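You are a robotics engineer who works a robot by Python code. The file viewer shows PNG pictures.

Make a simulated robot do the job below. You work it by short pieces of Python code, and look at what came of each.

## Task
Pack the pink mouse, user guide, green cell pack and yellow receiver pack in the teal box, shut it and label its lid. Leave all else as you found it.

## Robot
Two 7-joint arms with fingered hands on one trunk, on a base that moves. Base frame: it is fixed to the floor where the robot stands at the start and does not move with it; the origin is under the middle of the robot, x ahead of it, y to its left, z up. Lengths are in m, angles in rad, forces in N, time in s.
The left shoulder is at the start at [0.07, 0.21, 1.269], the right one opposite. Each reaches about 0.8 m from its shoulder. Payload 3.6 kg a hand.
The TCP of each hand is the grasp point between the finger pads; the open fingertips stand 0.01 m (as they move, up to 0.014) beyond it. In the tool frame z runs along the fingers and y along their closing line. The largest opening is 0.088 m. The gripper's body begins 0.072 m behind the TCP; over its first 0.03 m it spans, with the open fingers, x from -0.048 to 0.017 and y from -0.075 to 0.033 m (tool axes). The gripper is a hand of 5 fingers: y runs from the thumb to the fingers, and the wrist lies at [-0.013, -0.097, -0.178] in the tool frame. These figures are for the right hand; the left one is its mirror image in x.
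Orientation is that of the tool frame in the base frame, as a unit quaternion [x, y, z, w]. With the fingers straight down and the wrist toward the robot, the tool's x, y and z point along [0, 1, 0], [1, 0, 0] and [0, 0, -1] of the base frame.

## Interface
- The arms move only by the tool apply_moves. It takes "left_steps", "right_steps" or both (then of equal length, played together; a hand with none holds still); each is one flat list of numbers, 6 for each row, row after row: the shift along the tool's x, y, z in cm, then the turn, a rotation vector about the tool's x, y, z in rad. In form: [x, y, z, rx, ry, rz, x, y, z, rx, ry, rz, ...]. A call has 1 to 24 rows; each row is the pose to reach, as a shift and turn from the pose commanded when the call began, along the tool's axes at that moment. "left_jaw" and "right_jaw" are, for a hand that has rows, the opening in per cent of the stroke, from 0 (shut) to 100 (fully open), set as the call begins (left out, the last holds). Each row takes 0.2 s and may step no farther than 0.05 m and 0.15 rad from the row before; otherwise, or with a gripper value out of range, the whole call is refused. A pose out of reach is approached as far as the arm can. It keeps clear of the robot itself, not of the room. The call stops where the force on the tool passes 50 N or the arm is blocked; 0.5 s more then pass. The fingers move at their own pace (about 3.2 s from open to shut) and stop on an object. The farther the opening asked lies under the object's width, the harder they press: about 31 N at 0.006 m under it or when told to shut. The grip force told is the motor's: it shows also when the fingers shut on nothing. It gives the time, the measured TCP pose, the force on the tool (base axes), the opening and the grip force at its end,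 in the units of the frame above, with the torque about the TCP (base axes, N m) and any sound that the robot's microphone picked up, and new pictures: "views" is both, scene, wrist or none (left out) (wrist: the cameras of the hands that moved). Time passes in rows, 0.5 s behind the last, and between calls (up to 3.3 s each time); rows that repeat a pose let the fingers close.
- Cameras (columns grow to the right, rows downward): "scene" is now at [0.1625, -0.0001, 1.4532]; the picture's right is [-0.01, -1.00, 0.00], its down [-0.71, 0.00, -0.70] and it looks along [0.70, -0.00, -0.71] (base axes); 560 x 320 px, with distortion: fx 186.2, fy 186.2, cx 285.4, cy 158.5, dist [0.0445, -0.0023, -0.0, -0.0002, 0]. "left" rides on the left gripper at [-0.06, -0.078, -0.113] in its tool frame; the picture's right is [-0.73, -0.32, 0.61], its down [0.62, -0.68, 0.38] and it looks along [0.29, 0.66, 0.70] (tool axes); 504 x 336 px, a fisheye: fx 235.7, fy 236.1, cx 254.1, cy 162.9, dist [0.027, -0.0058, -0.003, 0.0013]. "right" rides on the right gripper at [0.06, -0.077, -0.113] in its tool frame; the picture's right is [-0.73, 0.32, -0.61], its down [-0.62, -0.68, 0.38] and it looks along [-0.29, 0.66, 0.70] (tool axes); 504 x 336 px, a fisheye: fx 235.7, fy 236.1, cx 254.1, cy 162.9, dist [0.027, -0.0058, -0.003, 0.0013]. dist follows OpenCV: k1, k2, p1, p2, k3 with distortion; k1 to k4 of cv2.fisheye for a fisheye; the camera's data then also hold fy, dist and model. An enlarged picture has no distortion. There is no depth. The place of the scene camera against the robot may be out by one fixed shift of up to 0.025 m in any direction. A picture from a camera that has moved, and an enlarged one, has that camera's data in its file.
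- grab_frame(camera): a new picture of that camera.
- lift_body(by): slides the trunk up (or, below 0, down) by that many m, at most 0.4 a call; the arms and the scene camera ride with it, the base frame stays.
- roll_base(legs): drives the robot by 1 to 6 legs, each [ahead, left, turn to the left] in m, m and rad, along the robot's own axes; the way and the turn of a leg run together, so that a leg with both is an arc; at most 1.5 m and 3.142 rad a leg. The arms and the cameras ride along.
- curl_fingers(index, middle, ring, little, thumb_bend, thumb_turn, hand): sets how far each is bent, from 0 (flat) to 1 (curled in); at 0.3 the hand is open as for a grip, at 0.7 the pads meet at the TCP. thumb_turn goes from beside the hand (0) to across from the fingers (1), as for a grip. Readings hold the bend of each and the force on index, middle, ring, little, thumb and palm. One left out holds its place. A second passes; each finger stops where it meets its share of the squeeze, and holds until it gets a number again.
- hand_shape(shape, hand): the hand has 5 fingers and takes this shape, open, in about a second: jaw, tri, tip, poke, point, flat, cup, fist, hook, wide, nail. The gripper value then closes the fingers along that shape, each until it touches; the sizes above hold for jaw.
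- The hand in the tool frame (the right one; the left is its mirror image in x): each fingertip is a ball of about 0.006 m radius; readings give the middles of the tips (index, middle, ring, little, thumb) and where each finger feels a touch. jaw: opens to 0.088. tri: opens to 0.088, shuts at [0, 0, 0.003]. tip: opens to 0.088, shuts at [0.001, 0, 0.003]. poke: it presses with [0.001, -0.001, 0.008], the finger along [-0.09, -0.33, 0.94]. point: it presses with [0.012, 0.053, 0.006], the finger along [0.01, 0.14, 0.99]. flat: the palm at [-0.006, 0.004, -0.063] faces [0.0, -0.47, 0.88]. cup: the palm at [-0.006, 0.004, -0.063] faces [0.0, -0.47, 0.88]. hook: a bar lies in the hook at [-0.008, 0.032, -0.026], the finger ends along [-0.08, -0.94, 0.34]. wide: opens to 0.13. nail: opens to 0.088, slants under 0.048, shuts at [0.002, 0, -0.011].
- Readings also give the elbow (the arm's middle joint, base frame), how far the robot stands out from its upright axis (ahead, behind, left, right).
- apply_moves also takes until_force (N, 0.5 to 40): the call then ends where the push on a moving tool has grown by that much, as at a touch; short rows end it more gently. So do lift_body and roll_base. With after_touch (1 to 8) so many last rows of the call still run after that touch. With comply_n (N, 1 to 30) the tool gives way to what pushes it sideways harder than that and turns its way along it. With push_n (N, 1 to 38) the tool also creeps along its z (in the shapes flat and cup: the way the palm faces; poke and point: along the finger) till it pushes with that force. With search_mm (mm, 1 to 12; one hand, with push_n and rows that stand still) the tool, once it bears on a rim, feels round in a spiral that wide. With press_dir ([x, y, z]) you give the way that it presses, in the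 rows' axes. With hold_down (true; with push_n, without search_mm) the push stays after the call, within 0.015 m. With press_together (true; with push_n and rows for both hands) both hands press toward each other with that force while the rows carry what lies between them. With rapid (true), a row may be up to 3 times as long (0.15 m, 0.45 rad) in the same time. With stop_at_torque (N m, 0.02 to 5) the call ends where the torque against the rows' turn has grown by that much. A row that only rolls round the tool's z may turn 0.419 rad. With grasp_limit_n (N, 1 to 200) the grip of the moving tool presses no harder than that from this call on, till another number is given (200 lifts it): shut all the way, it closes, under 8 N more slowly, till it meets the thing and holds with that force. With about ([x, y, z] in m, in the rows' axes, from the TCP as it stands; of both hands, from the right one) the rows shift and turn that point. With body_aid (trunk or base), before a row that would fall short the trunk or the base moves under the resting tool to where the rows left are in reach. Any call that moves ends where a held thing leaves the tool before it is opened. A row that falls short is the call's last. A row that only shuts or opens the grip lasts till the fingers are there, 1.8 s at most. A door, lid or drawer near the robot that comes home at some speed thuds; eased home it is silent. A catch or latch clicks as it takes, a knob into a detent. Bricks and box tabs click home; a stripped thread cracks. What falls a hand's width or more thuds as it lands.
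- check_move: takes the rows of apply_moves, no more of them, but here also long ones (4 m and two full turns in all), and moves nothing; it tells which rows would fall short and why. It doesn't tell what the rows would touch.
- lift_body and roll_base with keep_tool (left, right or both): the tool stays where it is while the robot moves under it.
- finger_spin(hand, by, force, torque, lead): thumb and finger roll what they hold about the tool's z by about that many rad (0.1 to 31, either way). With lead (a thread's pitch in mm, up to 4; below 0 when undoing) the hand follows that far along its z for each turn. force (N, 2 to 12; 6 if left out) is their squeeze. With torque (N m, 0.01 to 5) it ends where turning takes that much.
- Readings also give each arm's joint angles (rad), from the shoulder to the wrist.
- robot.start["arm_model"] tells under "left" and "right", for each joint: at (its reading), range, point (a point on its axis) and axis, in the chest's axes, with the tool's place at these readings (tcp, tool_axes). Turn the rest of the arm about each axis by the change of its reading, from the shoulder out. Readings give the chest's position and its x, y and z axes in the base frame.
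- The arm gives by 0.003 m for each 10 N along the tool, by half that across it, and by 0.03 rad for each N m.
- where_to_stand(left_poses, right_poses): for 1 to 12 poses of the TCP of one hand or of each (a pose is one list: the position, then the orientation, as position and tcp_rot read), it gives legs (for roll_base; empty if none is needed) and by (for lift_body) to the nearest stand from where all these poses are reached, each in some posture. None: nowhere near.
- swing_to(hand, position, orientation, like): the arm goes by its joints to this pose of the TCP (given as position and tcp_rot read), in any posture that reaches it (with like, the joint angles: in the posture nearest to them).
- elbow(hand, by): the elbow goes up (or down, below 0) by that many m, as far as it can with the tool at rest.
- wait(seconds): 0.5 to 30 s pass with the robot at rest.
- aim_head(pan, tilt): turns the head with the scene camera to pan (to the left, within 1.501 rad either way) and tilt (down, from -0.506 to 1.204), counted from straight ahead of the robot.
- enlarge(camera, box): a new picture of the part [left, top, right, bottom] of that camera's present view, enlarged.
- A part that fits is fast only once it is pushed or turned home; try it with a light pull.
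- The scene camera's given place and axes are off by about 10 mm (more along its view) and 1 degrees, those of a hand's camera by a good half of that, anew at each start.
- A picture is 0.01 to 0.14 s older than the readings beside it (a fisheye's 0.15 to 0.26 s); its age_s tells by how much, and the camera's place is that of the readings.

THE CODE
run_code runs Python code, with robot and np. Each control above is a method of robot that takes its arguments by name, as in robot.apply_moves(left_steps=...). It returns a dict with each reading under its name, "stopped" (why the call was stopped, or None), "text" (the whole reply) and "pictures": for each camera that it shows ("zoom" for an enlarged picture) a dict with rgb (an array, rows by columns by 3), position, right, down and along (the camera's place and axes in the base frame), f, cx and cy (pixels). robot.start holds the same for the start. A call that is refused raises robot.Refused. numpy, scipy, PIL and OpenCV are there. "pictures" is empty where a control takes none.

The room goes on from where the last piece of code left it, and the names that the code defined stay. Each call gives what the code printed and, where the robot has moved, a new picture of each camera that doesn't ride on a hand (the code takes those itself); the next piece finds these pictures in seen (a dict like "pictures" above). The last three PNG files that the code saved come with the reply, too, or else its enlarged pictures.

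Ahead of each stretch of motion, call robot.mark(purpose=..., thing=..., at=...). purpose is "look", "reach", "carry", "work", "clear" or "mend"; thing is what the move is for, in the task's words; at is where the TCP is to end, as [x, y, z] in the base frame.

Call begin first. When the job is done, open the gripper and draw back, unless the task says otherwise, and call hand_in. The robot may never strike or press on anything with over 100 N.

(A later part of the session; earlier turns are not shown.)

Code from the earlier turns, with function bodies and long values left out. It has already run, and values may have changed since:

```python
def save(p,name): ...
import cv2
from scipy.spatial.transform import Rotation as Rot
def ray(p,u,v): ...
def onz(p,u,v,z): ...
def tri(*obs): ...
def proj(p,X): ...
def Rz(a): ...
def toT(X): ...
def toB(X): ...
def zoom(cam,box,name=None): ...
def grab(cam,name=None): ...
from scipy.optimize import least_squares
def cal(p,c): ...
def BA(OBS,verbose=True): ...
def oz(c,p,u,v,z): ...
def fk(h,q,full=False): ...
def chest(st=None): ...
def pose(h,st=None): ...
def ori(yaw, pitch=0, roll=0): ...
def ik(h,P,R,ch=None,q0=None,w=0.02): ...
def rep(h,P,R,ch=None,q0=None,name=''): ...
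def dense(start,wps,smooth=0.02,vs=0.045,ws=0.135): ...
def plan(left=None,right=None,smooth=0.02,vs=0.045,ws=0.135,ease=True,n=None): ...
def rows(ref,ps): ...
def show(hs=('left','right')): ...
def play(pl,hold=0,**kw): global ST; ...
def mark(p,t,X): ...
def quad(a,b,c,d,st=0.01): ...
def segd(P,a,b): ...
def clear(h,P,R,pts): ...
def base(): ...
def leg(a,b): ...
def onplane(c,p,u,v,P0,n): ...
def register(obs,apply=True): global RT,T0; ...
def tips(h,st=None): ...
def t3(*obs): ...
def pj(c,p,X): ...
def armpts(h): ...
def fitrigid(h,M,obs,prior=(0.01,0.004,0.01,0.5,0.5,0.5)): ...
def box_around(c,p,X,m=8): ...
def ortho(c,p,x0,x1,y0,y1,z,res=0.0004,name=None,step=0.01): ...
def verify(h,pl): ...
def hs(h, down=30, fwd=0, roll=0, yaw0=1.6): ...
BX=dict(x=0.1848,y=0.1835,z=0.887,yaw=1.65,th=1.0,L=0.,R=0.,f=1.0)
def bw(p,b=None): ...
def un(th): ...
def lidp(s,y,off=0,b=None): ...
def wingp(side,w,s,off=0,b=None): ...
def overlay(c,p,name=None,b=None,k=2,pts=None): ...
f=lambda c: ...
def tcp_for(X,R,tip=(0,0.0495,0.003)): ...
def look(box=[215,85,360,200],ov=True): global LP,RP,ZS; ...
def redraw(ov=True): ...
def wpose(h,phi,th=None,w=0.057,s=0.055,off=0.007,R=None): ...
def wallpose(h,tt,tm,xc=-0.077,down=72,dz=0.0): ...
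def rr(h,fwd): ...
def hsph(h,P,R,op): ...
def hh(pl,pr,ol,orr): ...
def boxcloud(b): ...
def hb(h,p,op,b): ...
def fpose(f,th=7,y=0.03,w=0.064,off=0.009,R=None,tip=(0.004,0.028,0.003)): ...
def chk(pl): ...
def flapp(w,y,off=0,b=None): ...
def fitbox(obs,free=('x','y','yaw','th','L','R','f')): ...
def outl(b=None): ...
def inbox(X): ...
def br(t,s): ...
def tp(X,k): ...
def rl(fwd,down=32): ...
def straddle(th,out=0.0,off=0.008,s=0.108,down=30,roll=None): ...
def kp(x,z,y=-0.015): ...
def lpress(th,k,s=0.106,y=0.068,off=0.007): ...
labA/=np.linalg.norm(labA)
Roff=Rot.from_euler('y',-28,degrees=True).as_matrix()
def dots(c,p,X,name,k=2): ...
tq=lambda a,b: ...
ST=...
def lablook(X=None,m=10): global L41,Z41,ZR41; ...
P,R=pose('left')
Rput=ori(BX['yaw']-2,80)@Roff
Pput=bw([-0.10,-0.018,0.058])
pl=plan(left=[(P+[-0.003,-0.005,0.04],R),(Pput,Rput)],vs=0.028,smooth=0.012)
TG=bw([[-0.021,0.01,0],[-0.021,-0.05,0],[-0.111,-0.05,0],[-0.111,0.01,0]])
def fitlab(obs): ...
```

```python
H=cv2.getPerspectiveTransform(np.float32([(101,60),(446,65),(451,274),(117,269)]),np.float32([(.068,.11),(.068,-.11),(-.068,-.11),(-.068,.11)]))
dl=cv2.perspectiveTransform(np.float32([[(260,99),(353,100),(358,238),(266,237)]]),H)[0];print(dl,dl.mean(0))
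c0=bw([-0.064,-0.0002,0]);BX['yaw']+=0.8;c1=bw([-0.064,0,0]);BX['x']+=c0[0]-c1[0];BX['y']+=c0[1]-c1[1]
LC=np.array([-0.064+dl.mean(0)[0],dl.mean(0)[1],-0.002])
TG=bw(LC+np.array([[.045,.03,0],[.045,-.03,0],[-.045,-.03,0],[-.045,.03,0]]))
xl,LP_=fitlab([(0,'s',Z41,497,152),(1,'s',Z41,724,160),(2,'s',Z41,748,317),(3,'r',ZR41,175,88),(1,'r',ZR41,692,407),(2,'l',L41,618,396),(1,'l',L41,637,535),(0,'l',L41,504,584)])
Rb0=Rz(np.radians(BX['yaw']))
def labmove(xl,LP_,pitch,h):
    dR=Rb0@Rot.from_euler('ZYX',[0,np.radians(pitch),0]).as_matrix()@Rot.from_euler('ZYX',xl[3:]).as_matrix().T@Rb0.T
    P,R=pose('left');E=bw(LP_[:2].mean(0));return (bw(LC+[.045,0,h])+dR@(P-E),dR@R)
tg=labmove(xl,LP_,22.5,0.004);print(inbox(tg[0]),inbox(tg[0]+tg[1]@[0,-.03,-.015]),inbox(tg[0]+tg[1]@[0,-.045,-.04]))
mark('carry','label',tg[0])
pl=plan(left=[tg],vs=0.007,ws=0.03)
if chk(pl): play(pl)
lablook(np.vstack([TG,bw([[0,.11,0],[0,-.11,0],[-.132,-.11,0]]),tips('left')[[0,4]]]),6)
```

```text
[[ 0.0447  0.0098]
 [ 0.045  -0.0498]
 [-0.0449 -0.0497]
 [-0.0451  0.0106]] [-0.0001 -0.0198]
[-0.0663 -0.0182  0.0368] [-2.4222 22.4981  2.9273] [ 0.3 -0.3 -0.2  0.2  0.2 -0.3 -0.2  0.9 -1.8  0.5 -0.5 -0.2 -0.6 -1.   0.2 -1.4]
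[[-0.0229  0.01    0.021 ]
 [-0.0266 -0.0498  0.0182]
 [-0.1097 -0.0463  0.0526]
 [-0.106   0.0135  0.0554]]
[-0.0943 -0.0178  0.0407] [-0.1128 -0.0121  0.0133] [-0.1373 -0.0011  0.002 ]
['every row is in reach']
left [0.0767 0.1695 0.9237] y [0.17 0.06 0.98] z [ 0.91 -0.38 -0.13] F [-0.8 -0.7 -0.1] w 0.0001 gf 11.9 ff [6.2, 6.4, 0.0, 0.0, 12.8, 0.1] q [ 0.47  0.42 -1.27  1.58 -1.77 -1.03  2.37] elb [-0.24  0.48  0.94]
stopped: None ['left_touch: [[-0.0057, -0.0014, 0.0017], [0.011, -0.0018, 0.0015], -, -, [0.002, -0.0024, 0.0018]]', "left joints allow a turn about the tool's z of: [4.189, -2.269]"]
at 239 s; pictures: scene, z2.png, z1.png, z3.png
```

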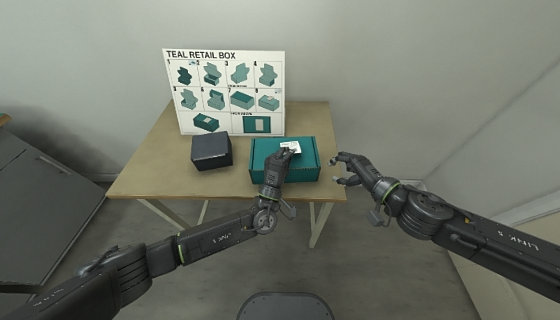

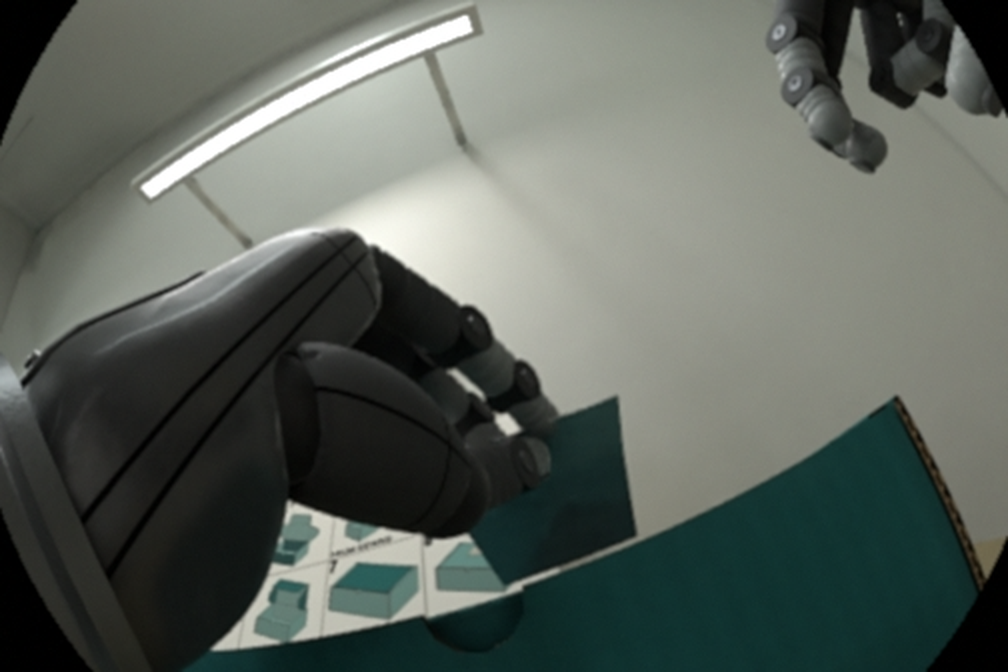

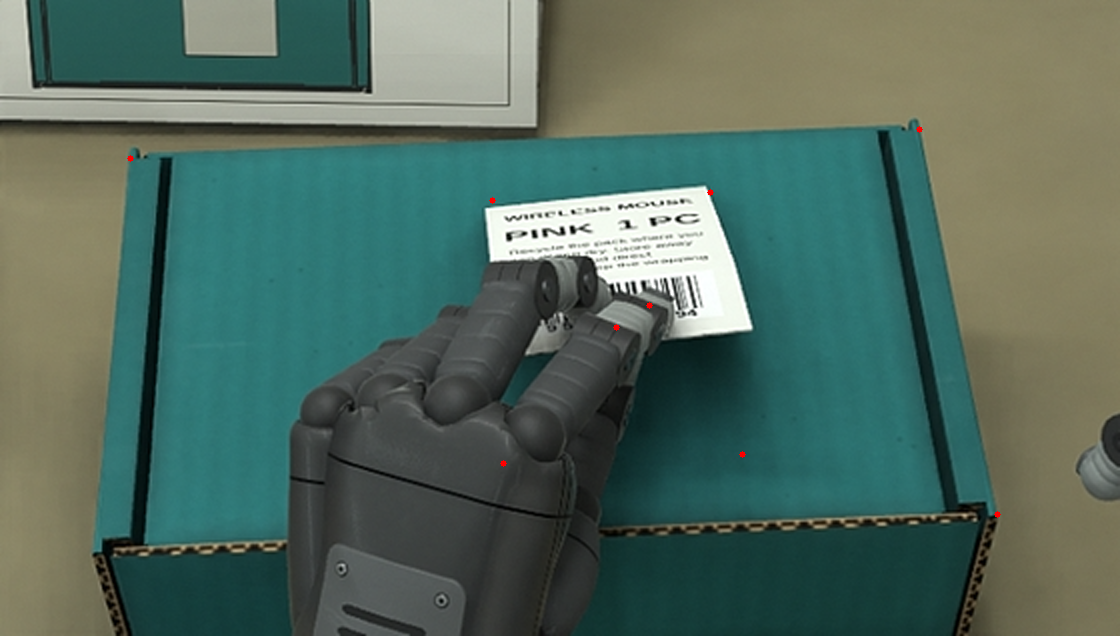

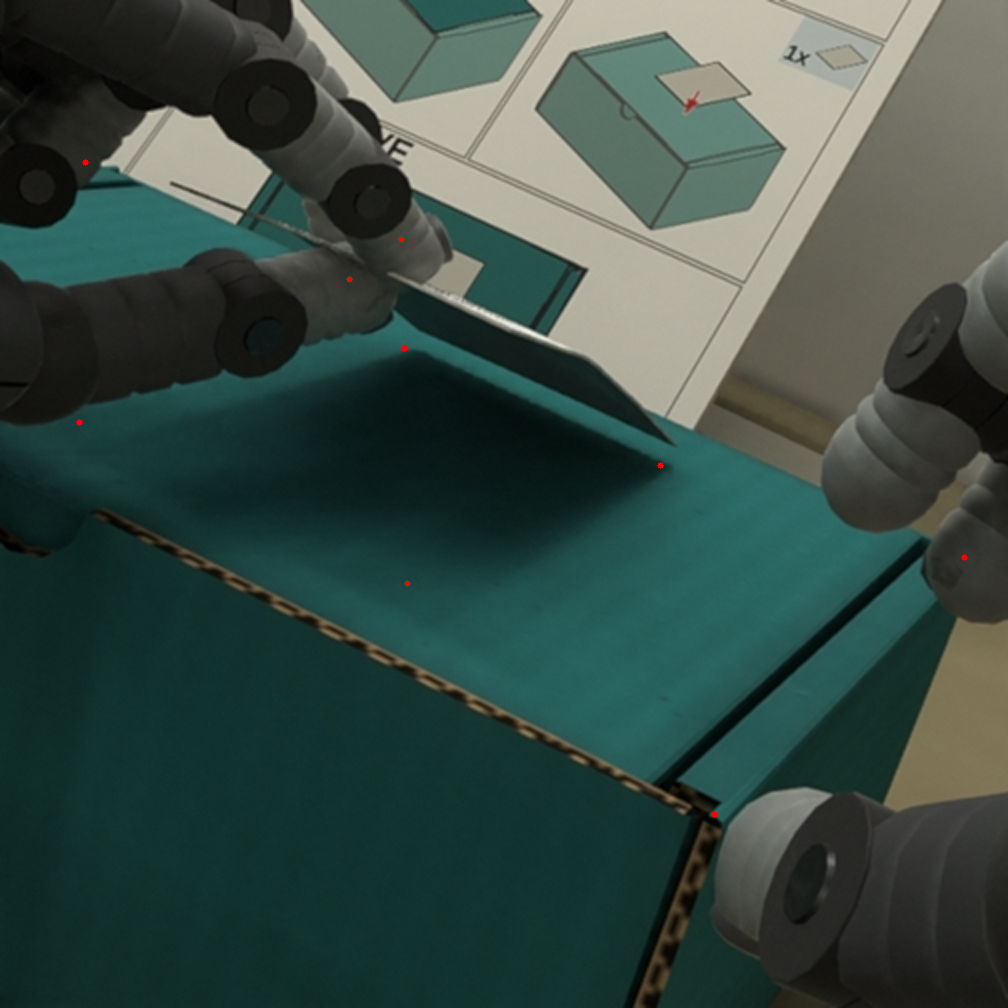

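```python
import inspect
show()
lablook(np.vstack([TG,bw([[0,.11,0],[0,-.11,0],[-.132,-.11,0]]),tips('left')[[0,4]]]),6)
```

```text
left [0.0767 0.1695 0.9237] y [0.17 0.06 0.98] z [ 0.91 -0.38 -0.13] F [-0.8 -0.7 -0.1] w 0.0001 gf 11.9 ff [6.2, 6.4, 0.0, 0.0, 12.8, 0.1] q [ 0.47  0.42 -1.27  1.58 -1.77 -1.03  2.37] elb [-0.24  0.48  0.94]
right [0.0099 0.0517 0.9343] y [0.79 0.2  0.58] z [ 0.38  0.58 -0.72] F [ 0.1  0.2 -0.3] w 0.0267 gf 0.0 ff [0.0, 0.0, 0.1, 0.0, 0.1, 0.1] q [ 0.31  1.16 -0.9   2.26 -0.39 -0.38  1.78] elb [-0.3  -0.31  1.06]
stopped: None ['left_touch: [[-0.0057, -0.0014, 0.0017], [0.011, -0.0018, 0.0015], -, -, [0.002, -0.0024, 0.0018]]', "left joints allow a turn about the tool's z of: [4.189, -2.269]"]
at 239 s; pictures: z2.png, z1.png, z3.png
```

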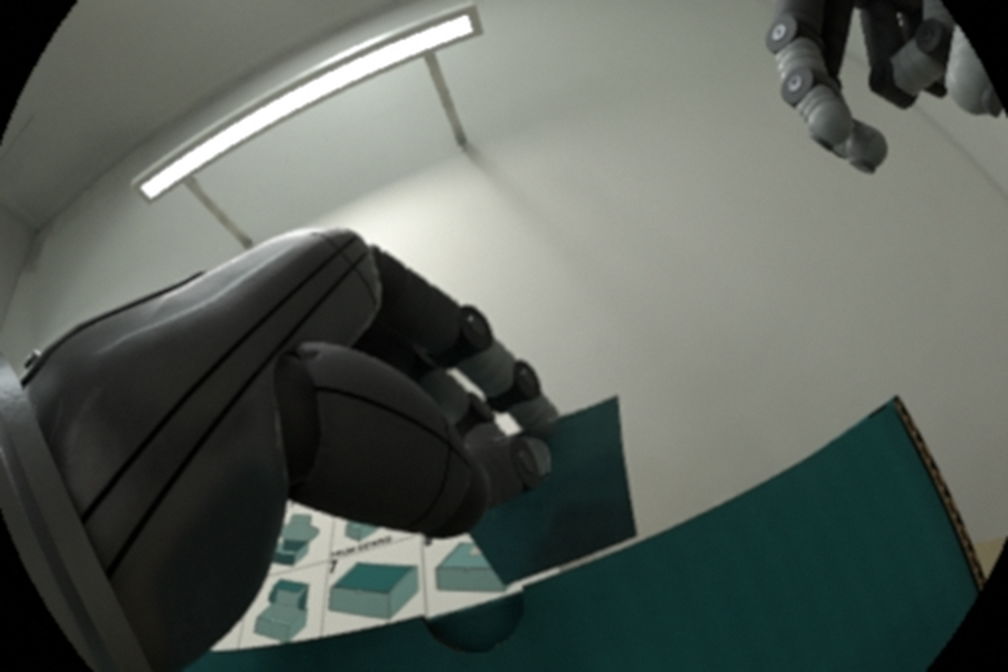

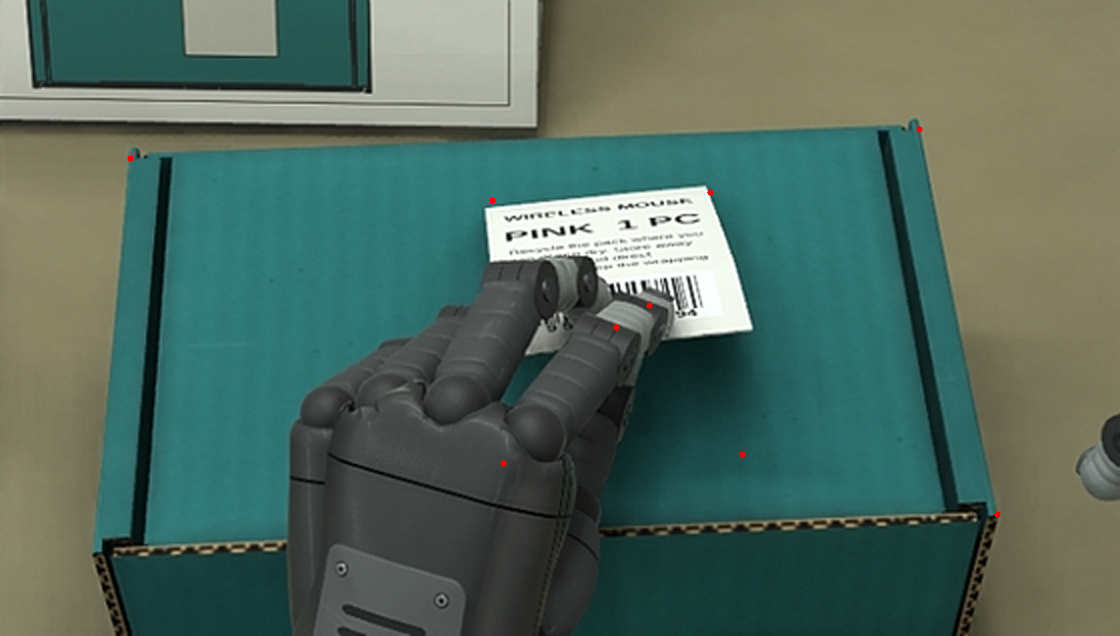

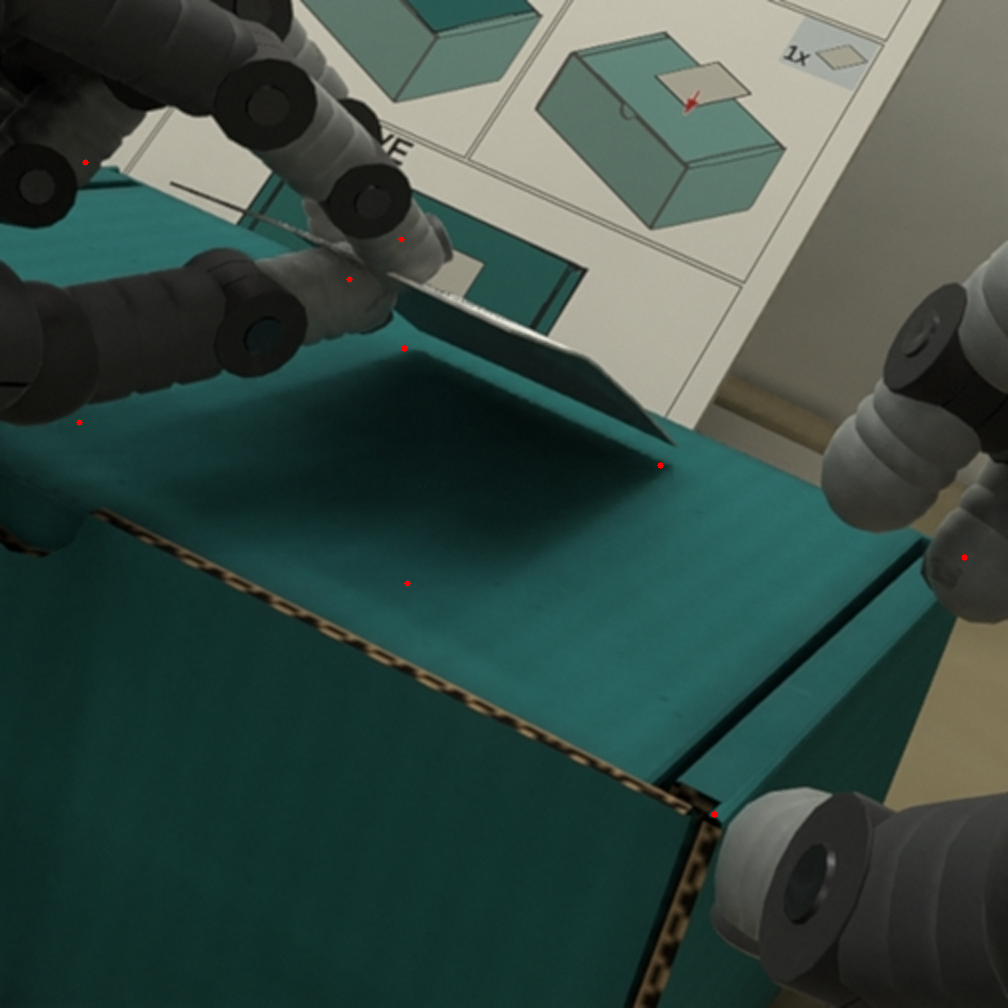

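```python
xl,LP_=fitlab([(0,'s',Z41,485,208),(1,'s',Z41,706,186),(2,'s',Z41,752,331),(3,'r',ZR41,170,183),(1,'r',ZR41,677,446),(2,'l',L41,617,397),(1,'l',L41,637,535),(0,'l',L41,504,584)])
print(inbox(TG),LC)
for hgt in (0.0,):
    PL,RL=labmove(xl,LP_,np.degrees(xl[4]),hgt);print(inbox(PL),inbox(pose('left')[0]),np.degrees(Rot.from_matrix(RL@pose('left')[1].T).as_rotvec()))
print(inbox(tips('left')));print(inbox(tips('right')));print(ST['right_fingertips'])
```

```text
[-0.0614 -0.0195  0.0179] [ 1.7183 24.1586 -1.7627] [ 1.  -0.9 -0.2  0.3  0.3 -0.4 -0.5  1.7 -3.   0.8 -1.7 -0.7 -2.1 -0.1 -1.2 -0. ]
[[-0.0217  0.0117 -0.0013]
 [-0.0191 -0.0482  0.0004]
 [-0.1012 -0.0507  0.0372]
 [-0.1038  0.0092  0.0355]]
[[-0.0191  0.0102 -0.002 ]
 [-0.0191 -0.0498 -0.002 ]
 [-0.1091 -0.0498 -0.002 ]
 [-0.1091  0.0102 -0.002 ]] [-0.0641 -0.0198 -0.002 ]
[-0.0951 -0.018   0.0367] [-0.0964 -0.0186  0.0382] [ 1.5975  0.1871 -2.4395]
[[-0.096  -0.026   0.0415]
 [-0.0887 -0.0094  0.0373]
 [-0.1356  0.0257  0.04  ]
 [-0.134   0.0361  0.0376]
 [-0.0942 -0.0184  0.0318]]
[[-0.1608 -0.1192  0.0603]
 [-0.1559 -0.131   0.0547]
 [-0.1909 -0.1724  0.07  ]
 [-0.191  -0.1822  0.0705]
 [-0.1899 -0.1301  0.0364]]
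[[0.0071, 0.0191, 0.0031], [-0.0068, 0.0185, 0.0029], [-0.0215, -0.0058, -0.0458], [-0.0294, -0.0067, -0.0515], [0.0002, -0.0195, 0.0018]]
at 239 s; pictures: none, as the robot has not moved
```

```python
PL,RL=labmove(xl,LP_,np.degrees(xl[4]),0.0)
for yaw,pit,rol in ((95.8,0,0),(85,0,0),(75,0,0),(65,0,0),(55,0,0),(95.8,0,-15),(85,0,-15),(75,0,-15)):
    R=ori(yaw,pit,rol);Pp=bw([-.030,-.0198,.0075])
    print(yaw,pit,rol,'z',R[:,2].round(2),hh((PL-[0,0,.005],RL),(Pp,R),0,.027))
    rep('right',Pp,R);rep('right',bw([-.103,-.0198,.0075]),R)
    chk(plan(right=[(bw([-.085,-.115,.05]),None),(bw([-.03,-.06,.04]),R),(Pp+[0,0,.015],R),(Pp,R),(bw([-.103,-.0198,.0075]),R)]))
print([j['range'] for j in robot.start['arm_model']['right']['joints']] if 'joints' in robot.start['arm_model']['right'] else robot.start['arm_model']['right'])
```

```text
95.8 0 0 z [ 0.  0. -1.] (0.048, (np.int64(10), np.int64(9)))
 right [ 1.38  0.25 -1.64  0.91 -1.04  1.05  1.95] err 0.000 0.000 elb [-0.07 -0.08  1.13] wr [0.17 0.08 1.07]
 right [ 1.39  0.48 -1.69  1.42 -1.19  0.89  2.23] err 0.000 0.000 elb [-0.09 -0.15  1.14] wr [0.09 0.07 1.07]
['every row is in reach']
85 0 0 z [ 0.  0. -1.] (0.051, (np.int64(9), np.int64(3)))
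 right [ 1.41  0.32 -1.7   1.07 -1.1   0.88  2.21] err 0.000 0.000 elb [-0.07 -0.1   1.14] wr [0.15 0.08 1.07]
 right [ 0.88  0.39 -0.92  1.52  1.28 -1.29 -0.64] err 0.000 0.001 elb [-0.13 -0.13  1.02] wr [0.07 0.07 1.07]
['every row is in reach']
75 0 0 z [ 0.  0. -1.] (0.043, (np.int64(9), np.int64(3)))
 right [ 1.45  0.36 -1.78  1.18 -1.19  0.74  2.48] err 0.000 0.000 elb [-0.07 -0.12  1.15] wr [0.13 0.08 1.07]
 right [ 0.91  0.45 -1.01  1.6   1.21 -1.18 -0.39] err 0.000 0.001 elb [-0.13 -0.15  1.03] wr [0.06 0.07 1.07]
['every row is in reach']
65 0 0 z [ 0.  0. -1.] (0.036, (np.int64(9), np.int64(3)))
 right [ 0.96  0.29 -0.93  1.29  1.12 -1.16 -0.4 ] err 0.000 0.001 elb [-0.11 -0.1   1.03] wr [0.11 0.08 1.07]
 right [ 0.95  0.5  -1.11  1.67  1.12 -1.09 -0.12] err 0.000 0.001 elb [-0.13 -0.16  1.04] wr [0.04 0.07 1.07]
['every row is in reach']
55 0 0 z [ 0.  0. -1.] (0.028, (np.int64(9), np.int64(3)))
 right [ 0.99  0.34 -1.03  1.37  1.04 -1.09 -0.12] err 0.000 0.001 elb [-0.11 -0.11  1.04] wr [0.1  0.09 1.07]
 right [ 0.99  0.53 -1.2   1.73  0.99 -1.06  0.17] err 0.000 0.001 elb [-0.13 -0.17  1.05] wr [0.02 0.08 1.07]
['every row is in reach']
95.8 0 -15 z [ 0.26  0.03 -0.97] (0.04, (np.int64(10), np.int64(1)))
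 right [ 1.4   0.41 -1.7   1.26 -1.25  0.74  2.06] err 0.000 0.000 elb [-0.08 -0.13  1.14] wr [0.12 0.08 1.07]
 right [ 1.68  0.49 -2.12  1.65 -1.2   0.41  2.29] err 0.000 0.000 elb [-0.08 -0.15  1.21] wr [0.05 0.07 1.07]
['every row is in reach']
85 0 -15 z [ 0.26 -0.02 -0.97] (0.035, (np.int64(0), np.int64(5)))
 right [ 1.41  0.43 -1.72  1.35 -1.48  0.66  2.44] err 0.000 0.000 elb [-0.08 -0.14  1.14] wr [0.1  0.08 1.07]
 right [ 0.98  0.54 -1.19  1.73  1.14 -1.   -0.5 ] err 0.000 0.001 elb [-0.13 -0.17  1.05] wr [0.03 0.07 1.07]
['every row is in reach']
75 0 -15 z [ 0.25 -0.07 -0.97] (0.03, (np.int64(0), np.int64(5)))
 right [ 1.07  0.41 -1.2   1.43  1.12 -0.96 -0.46] err 0.000 0.001 elb [-0.11 -0.13  1.06] wr [0.08 0.09 1.07]
 right [ 1.06  0.57 -1.32  1.78  0.99 -0.95 -0.17] err 0.000 0.001 elb [-0.12 -0.18  1.06] wr [0.01 0.08 1.07]
['every row is in reach']
{'at': [0.24853, 0.6819, -0.71192, 2.13593, 0.19111, -1.38422, 0.89274], 'range': [[-1.15192, 2.96706], [-0.40143, 2.56563], [-2.56563, 2.56563], [0.03491, 2.51327], [-2.86234, 2.86234], [-1.41372, 1.41372], [-3.00197, 3.00197]], 'point': [[0.0673, -0.1427, 0.0002], [0.0673, -0.2106, 0.0002], [0.085, -0.2686, -0.069], [0.1507, -0.3892, -0.2367], [0.2246, -0.3254, -0.2375], [0.3439, -0.1737, -0.1931], [0.3772, -0.1737, -0.2369]], 'axis': [[0.0, -1.0, -0.0003], [-0.9688, 0.0001, -0.248], [0.1926, -0.6301, -0.7523], [0.5146, -0.5879, 0.6241], [0.6026, 0.7658, 0.2246], [0.6211, -0.6267, 0.4706], [0.6042, 0.0004, -0.7968]], 'slides': [False, False, False, False, False, False, False], 'tcp': [0.4413, -0.1611, -0.3706], 'tool_axes': [[-0.0009, 1.0, -0.0002], [1.0, 0.0009, 0.003], [0.003, -0.0002, -1.0]]}
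at 239 s; pictures: scene
```

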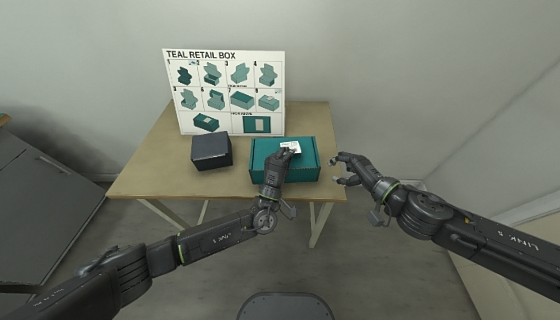

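```python
RP=ori(93,1.8,0)
Pp=bw([-.031,-.0198,.0075])
pl=plan(left=[(PL+[0,0,.0015],RL),(PL-[0,0,.001],RL)],right=[(bw([-.09,-.118,.052]),None),(bw([-.033,-.07,.045]),RP),(Pp+[0,0,.022],RP),(Pp+[0,0,.016],RP)])
print(len(pl['right']),[hh(a,b,0,.027)[0] for a,b in zip(pl['left'],pl['right'])])
ft=np.array(ST['right_fingertips'])
for P,R in pl['right']: print(inbox(P+ft[[0,4]]@R.T).round(3).tolist())
if chk(pl):
    mark('carry','label',PL)
    play(pl)
    lablook(np.vstack([TG,bw([[0,.11,0],[0,-.11,0],[-.132,-.11,0]]),tips('left')[[0,4]]]),6)
```

```text
15 [0.086, 0.073, 0.069, 0.064, 0.06, 0.055, 0.052, 0.049, 0.047, 0.046, 0.046, 0.046, 0.044, 0.038, 0.042]
[[-0.137, -0.116, 0.061], [-0.166, -0.127, 0.037]]
[[-0.096, -0.111, 0.063], [-0.125, -0.121, 0.039]]
[[-0.074, -0.104, 0.063], [-0.103, -0.118, 0.039]]
[[-0.069, -0.098, 0.061], [-0.096, -0.116, 0.039]]
[[-0.066, -0.091, 0.059], [-0.09, -0.114, 0.039]]
[[-0.062, -0.085, 0.057], [-0.084, -0.112, 0.039]]
[[-0.059, -0.079, 0.055], [-0.077, -0.109, 0.039]]
[[-0.055, -0.074, 0.053], [-0.071, -0.107, 0.039]]
[[-0.052, -0.068, 0.051], [-0.064, -0.104, 0.04]]
[[-0.049, -0.063, 0.049], [-0.057, -0.101, 0.04]]
[[-0.046, -0.059, 0.047], [-0.05, -0.097, 0.041]]
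[[-0.043, -0.055, 0.045], [-0.042, -0.094, 0.042]]
[[-0.04, -0.046, 0.041], [-0.035, -0.085, 0.041]]
[[-0.038, -0.015, 0.03], [-0.033, -0.054, 0.03]]
[[-0.037, -0.0, 0.021], [-0.032, -0.039, 0.021]]
['every row is in reach']
left [0.08   0.17   0.9237] y [0.18 0.03 0.98] z [ 0.9  -0.41 -0.15] F [-0.8  0.3 -0.5] w 0.0001 gf 11.9 ff [5.7, 5.6, 0.1, 0.0, 11.3, 0.0] q [ 0.49  0.44 -1.28  1.59 -1.77 -0.99  2.38] elb [-0.24  0.49  0.94]
right [0.1405 0.1747 0.9075] y [-0.05  1.    0.03] z [-0.    0.03 -1.  ] F [ 0.4  0.2 -0.9] w 0.0267 gf 0.0 ff [0.0, 0.1, 0.1, 0.0, 0.0, 0.0] q [ 1.67  0.23 -2.2   1.04 -0.39  0.81  1.78] elb [-0.07 -0.08  1.2 ]
stopped: None ['left_touch: [[-0.0058, 0.0004, 0.0023], [0.0085, -0.0018, 0.0031], -, -, [0.0009, -0.0009, 0.0028]]', "left joints allow a turn about the tool's z of: [4.189, -2.443]", "right joints allow a turn about the tool's z of: [0.698, -0.349]"]
at 243 s; pictures: scene, z2.png, z1.png, z3.png
```

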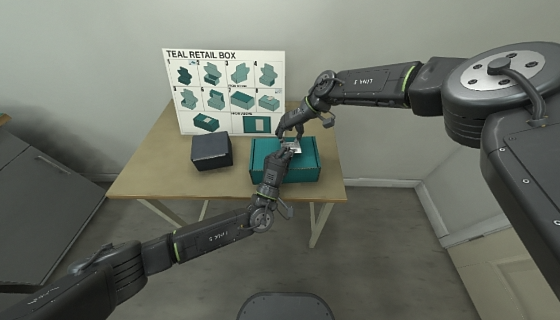

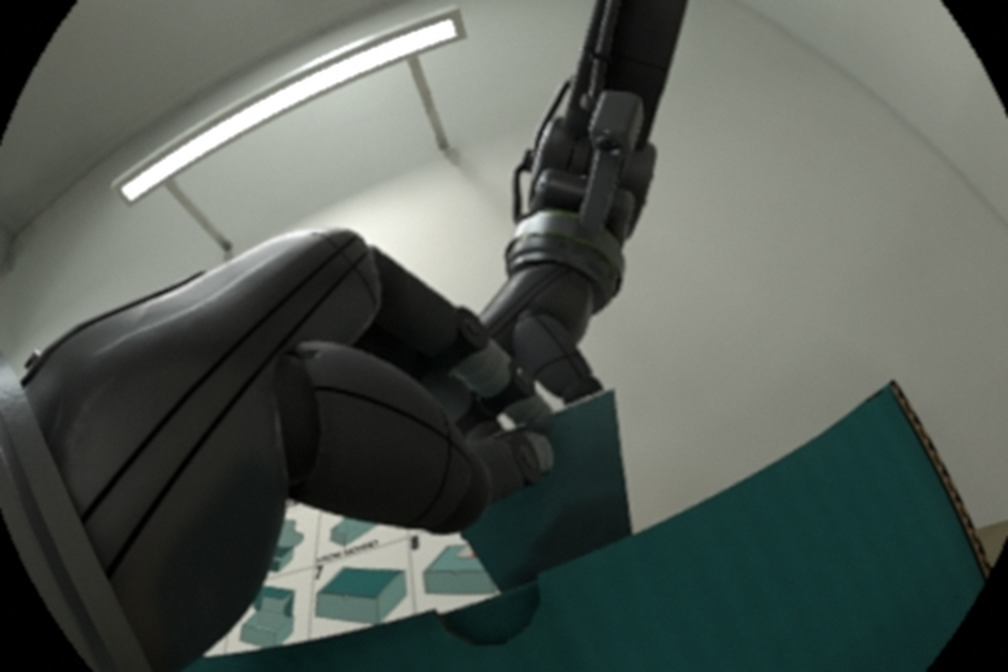

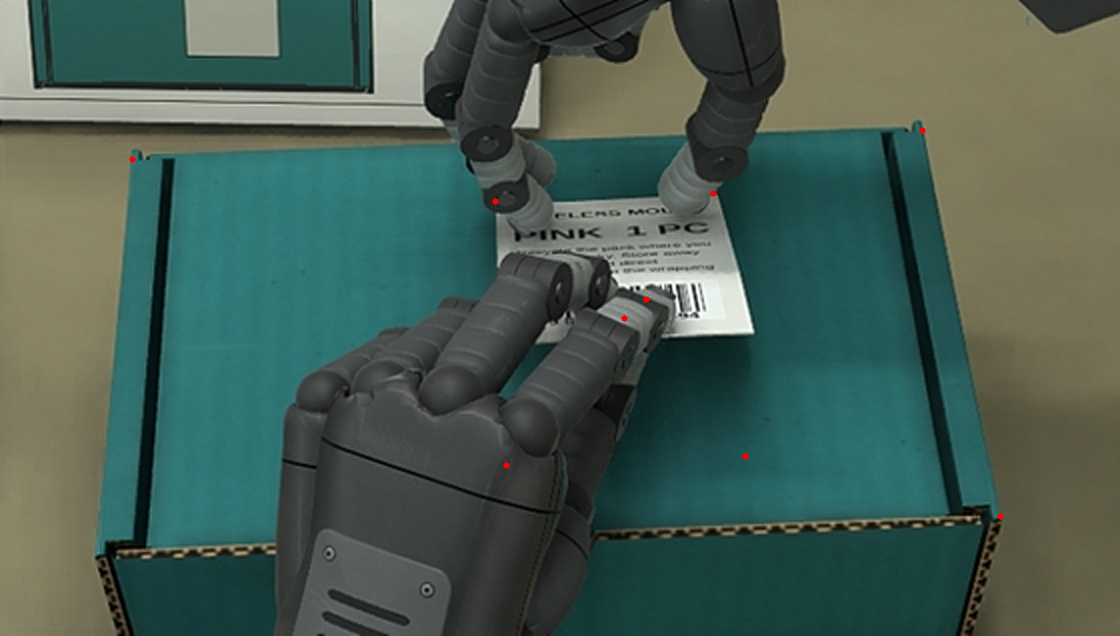

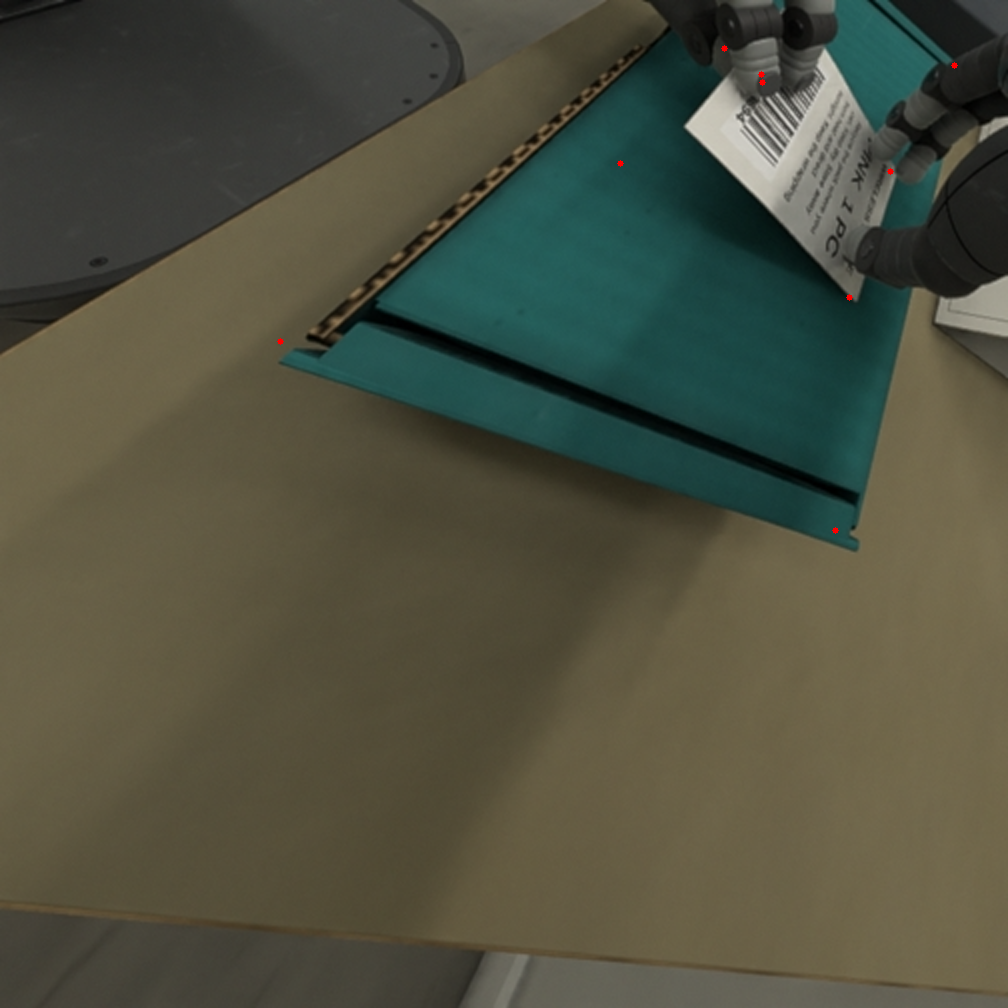

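```python
print(inbox(pose('left')[0]),inbox(tips('right')[[0,1,4]]))
P0,R0=pose('left');P1,R1=pose('right')
Pe=Pp-[0,0,.003]
pl={'left':[(P0+np.array([0,0,-.005])*min(1,k/3),R0) for k in range(1,6)],'right':[(P1+(Pe-P1)*f,RP) for f in (.28,.55,.74,.88,1)]}
mark('work','label',Pp)
play(pl,until_force=4)
print(inbox(pose('left')[0]),inbox(tips('right')[[0,1,4]]))
lablook(np.vstack([TG,bw([[0,.06,0],[0,-.07,0],[-.132,-.07,0]]),tips('left')[[0,4]]]),6)
```

```text
[-0.0932 -0.0184  0.0382] [[-0.038   0.0001  0.0196]
 [-0.0247 -0.0017  0.0197]
 [-0.0336 -0.0393  0.0196]]
left [0.0798 0.1699 0.918 ] y [0.18 0.03 0.98] z [ 0.9  -0.41 -0.15] F [ 0.6 -0.1  0.2] w 0.0001 gf 12.7 ff [5.7, 5.6, 0.1, 0.0, 11.5, 0.0] q [ 0.49  0.44 -1.29  1.57 -1.78 -1.    2.4 ] elb [-0.24  0.49  0.94]
right [0.141  0.1762 0.897 ] y [-0.05  1.    0.03] z [-0.    0.03 -1.  ] F [-0.4 -0.   1. ] w 0.0269 gf 0.0 ff [0.0, 0.0, 0.0, 0.0, 0.9, 0.0] q [ 1.63  0.22 -2.19  1.01 -0.42  0.81  1.77] elb [-0.06 -0.08  1.19]
stopped: stopped in row 5 (right hand): the force on the tool changed by as much as was asked; the commanded pose now lies on the row's line, as far along as the tool got ['left_touch: [[-0.0058, -0.0002, 0.0016], [0.0095, -0.0014, 0.0012], -, -, [0.0012, -0.0013, 0.0035]]', 'right_touch: [-, -, -, -, [0.003, -0.0216, 0.0099]]', "left joints allow a turn about the tool's z of: [4.189, -2.443]", "right joints allow a turn about the tool's z of: [0.698, -0.349]", "stopped in row 5 (right hand): the force on the tool changed by as much as was asked; the commanded pose now lies on the row's line, as far along as the tool got"]
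[-0.0933 -0.0185  0.0325] [[-0.0374  0.0016  0.0091]
 [-0.0241 -0.0002  0.0092]
 [-0.033  -0.0378  0.0091]]
at 244 s; pictures: scene, z2.png, z1.png, z3.png
```

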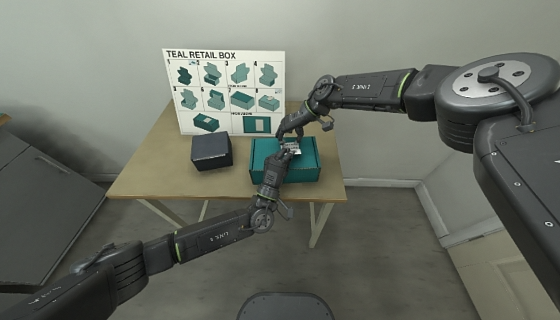

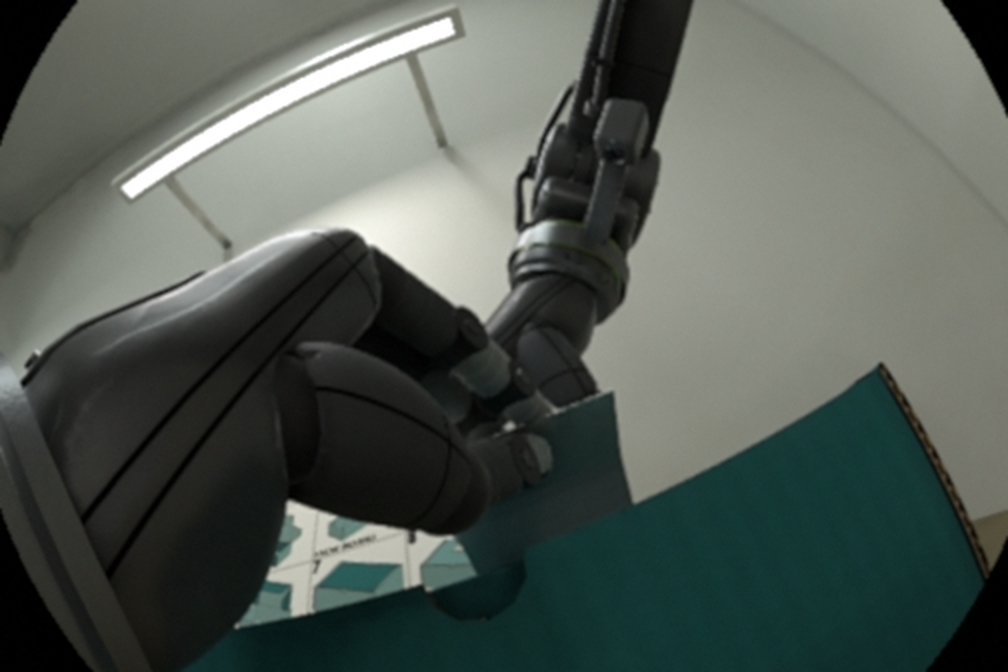

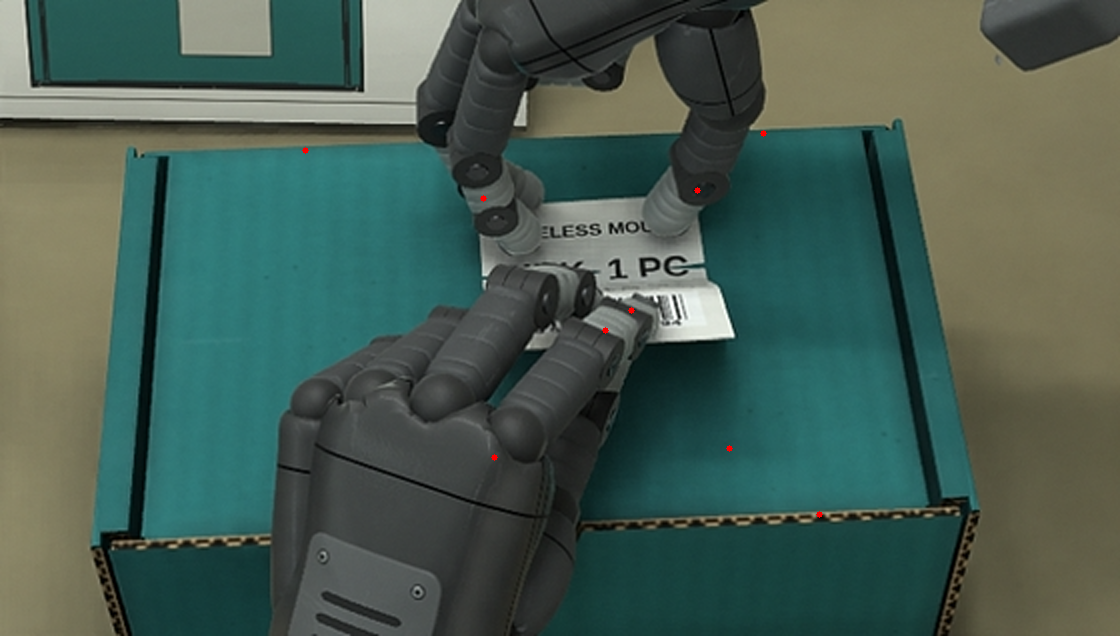

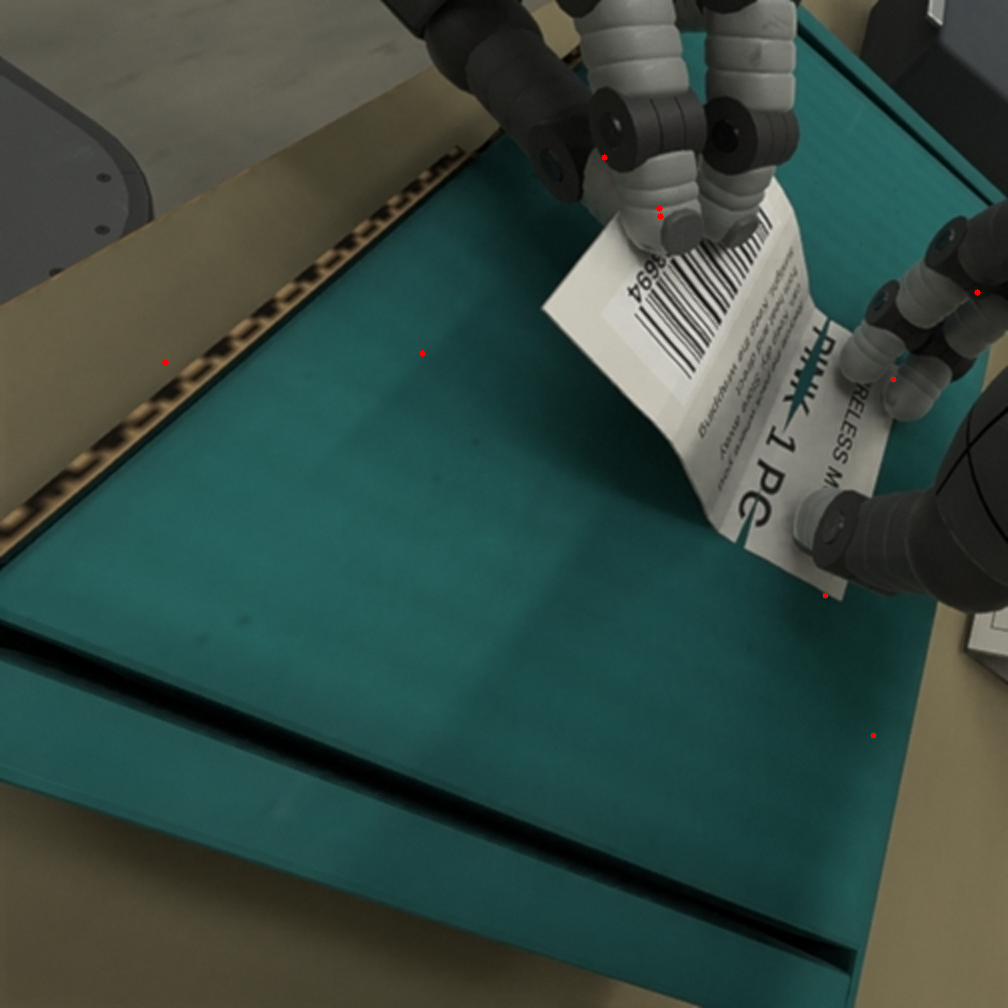

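```python
P1,R1=pose('right');RP=ori(93,0,0)
pd=lambda h:[float(x) for x in pose(h)[1].T@[0,0,-1]]
mark('work','label',P1)
play({'right':[(P1+[-.001,-.0005,0],RP)]*3},push_n=4,press_dir=pd('right'),hold_down=True)
print(inbox(tips('right')[[0,1,4]]))
P0,R0=pose('left');b0=inbox(P0)
wl=[b0+[0,0,.002],b0+[0,0,.003],b0+[-.001,0,.004],b0+[-.006,0.001,.004],b0+[-.016,.003,.004],b0+[-.03,.008,.004],b0+[-.04,.016,.005]]
mark('clear','label',bw(wl[-1]))
play({'left':[(bw(w),R0) for w in wl]},left_jaw=20)
show(('right',))
lablook(np.vstack([TG,bw([[0,.06,0],[0,-.07,0],[-.132,-.07,0]]),tips('left')[[0,4]]]),6)
```

```text
right [0.1407 0.1768 0.896 ] y [-0.06  1.    0.  ] z [ 0.  0. -1.] F [ 0.3 -0.   3.6] w 0.0256 gf 0.0 ff [0.0, 0.7, 0.0, 0.1, 2.6, 0.0] q [ 1.64  0.21 -2.2   1.   -0.43  0.82  1.78] elb [-0.06 -0.07  1.2 ]
stopped: None ['left_mean force: [0.09, -0.72, -0.72]', 'left_touch: [[-0.0064, -0.0003, 0.0024], [0.0098, -0.0017, 0.0024], -, -, [0.0022, -0.0004, 0.0031]]', 'right_mean force: [0.05, -0.54, 2.95]', 'right_touch: [-, [-0.0107, 0.019, 0.01], -, -, [0.0022, -0.0232, 0.0107]]', "right joints allow a turn about the tool's z of: [0.524, -0.349]"]
[[-0.0378  0.002   0.0075]
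 [-0.0244  0.0004  0.0076]
 [-0.032  -0.0376  0.0073]]
left [0.0352 0.1823 0.9228] y [0.18 0.03 0.98] z [ 0.9  -0.41 -0.15] F [0.6 0.3 0.6] w 0.0201 gf 0.1 ff [0.0, 0.0, 0.0, 0.0, 0.4, 0.0] q [ 0.41  0.52 -1.29  1.73 -1.79 -1.02  2.33] elb [-0.27  0.51  0.94]
stopped: None ['left_touch: [-, -, -, -, [0.0015, -0.0107, 0.0022]]', 'right_touch: [-, [-0.0107, 0.0185, 0.0103], -, -, [0.0045, -0.023, 0.01]]', "left joints allow a turn about the tool's z of: [3.491, -2.618]"]
right [0.1387 0.176  0.8944] y [-0.06  1.    0.  ] z [ 0.  0. -1.] F [0.3 0.7 4.2] w 0.0276 gf 0.0 ff [0.1, 1.8, 0.0, 0.0, 2.0, 0.0] q [ 1.64  0.21 -2.2   1.   -0.43  0.82  1.78] elb [-0.07 -0.07  1.2 ]
stopped: None ['left_touch: [-, -, -, -, [0.0015, -0.0107, 0.0022]]', 'right_touch: [-, [-0.0107, 0.0185, 0.0103], -, -, [0.0045, -0.023, 0.01]]', "left joints allow a turn about the tool's z of: [3.491, -2.618]"]
at 248 s; pictures: scene, z2.png, z1.png, z3.png
```

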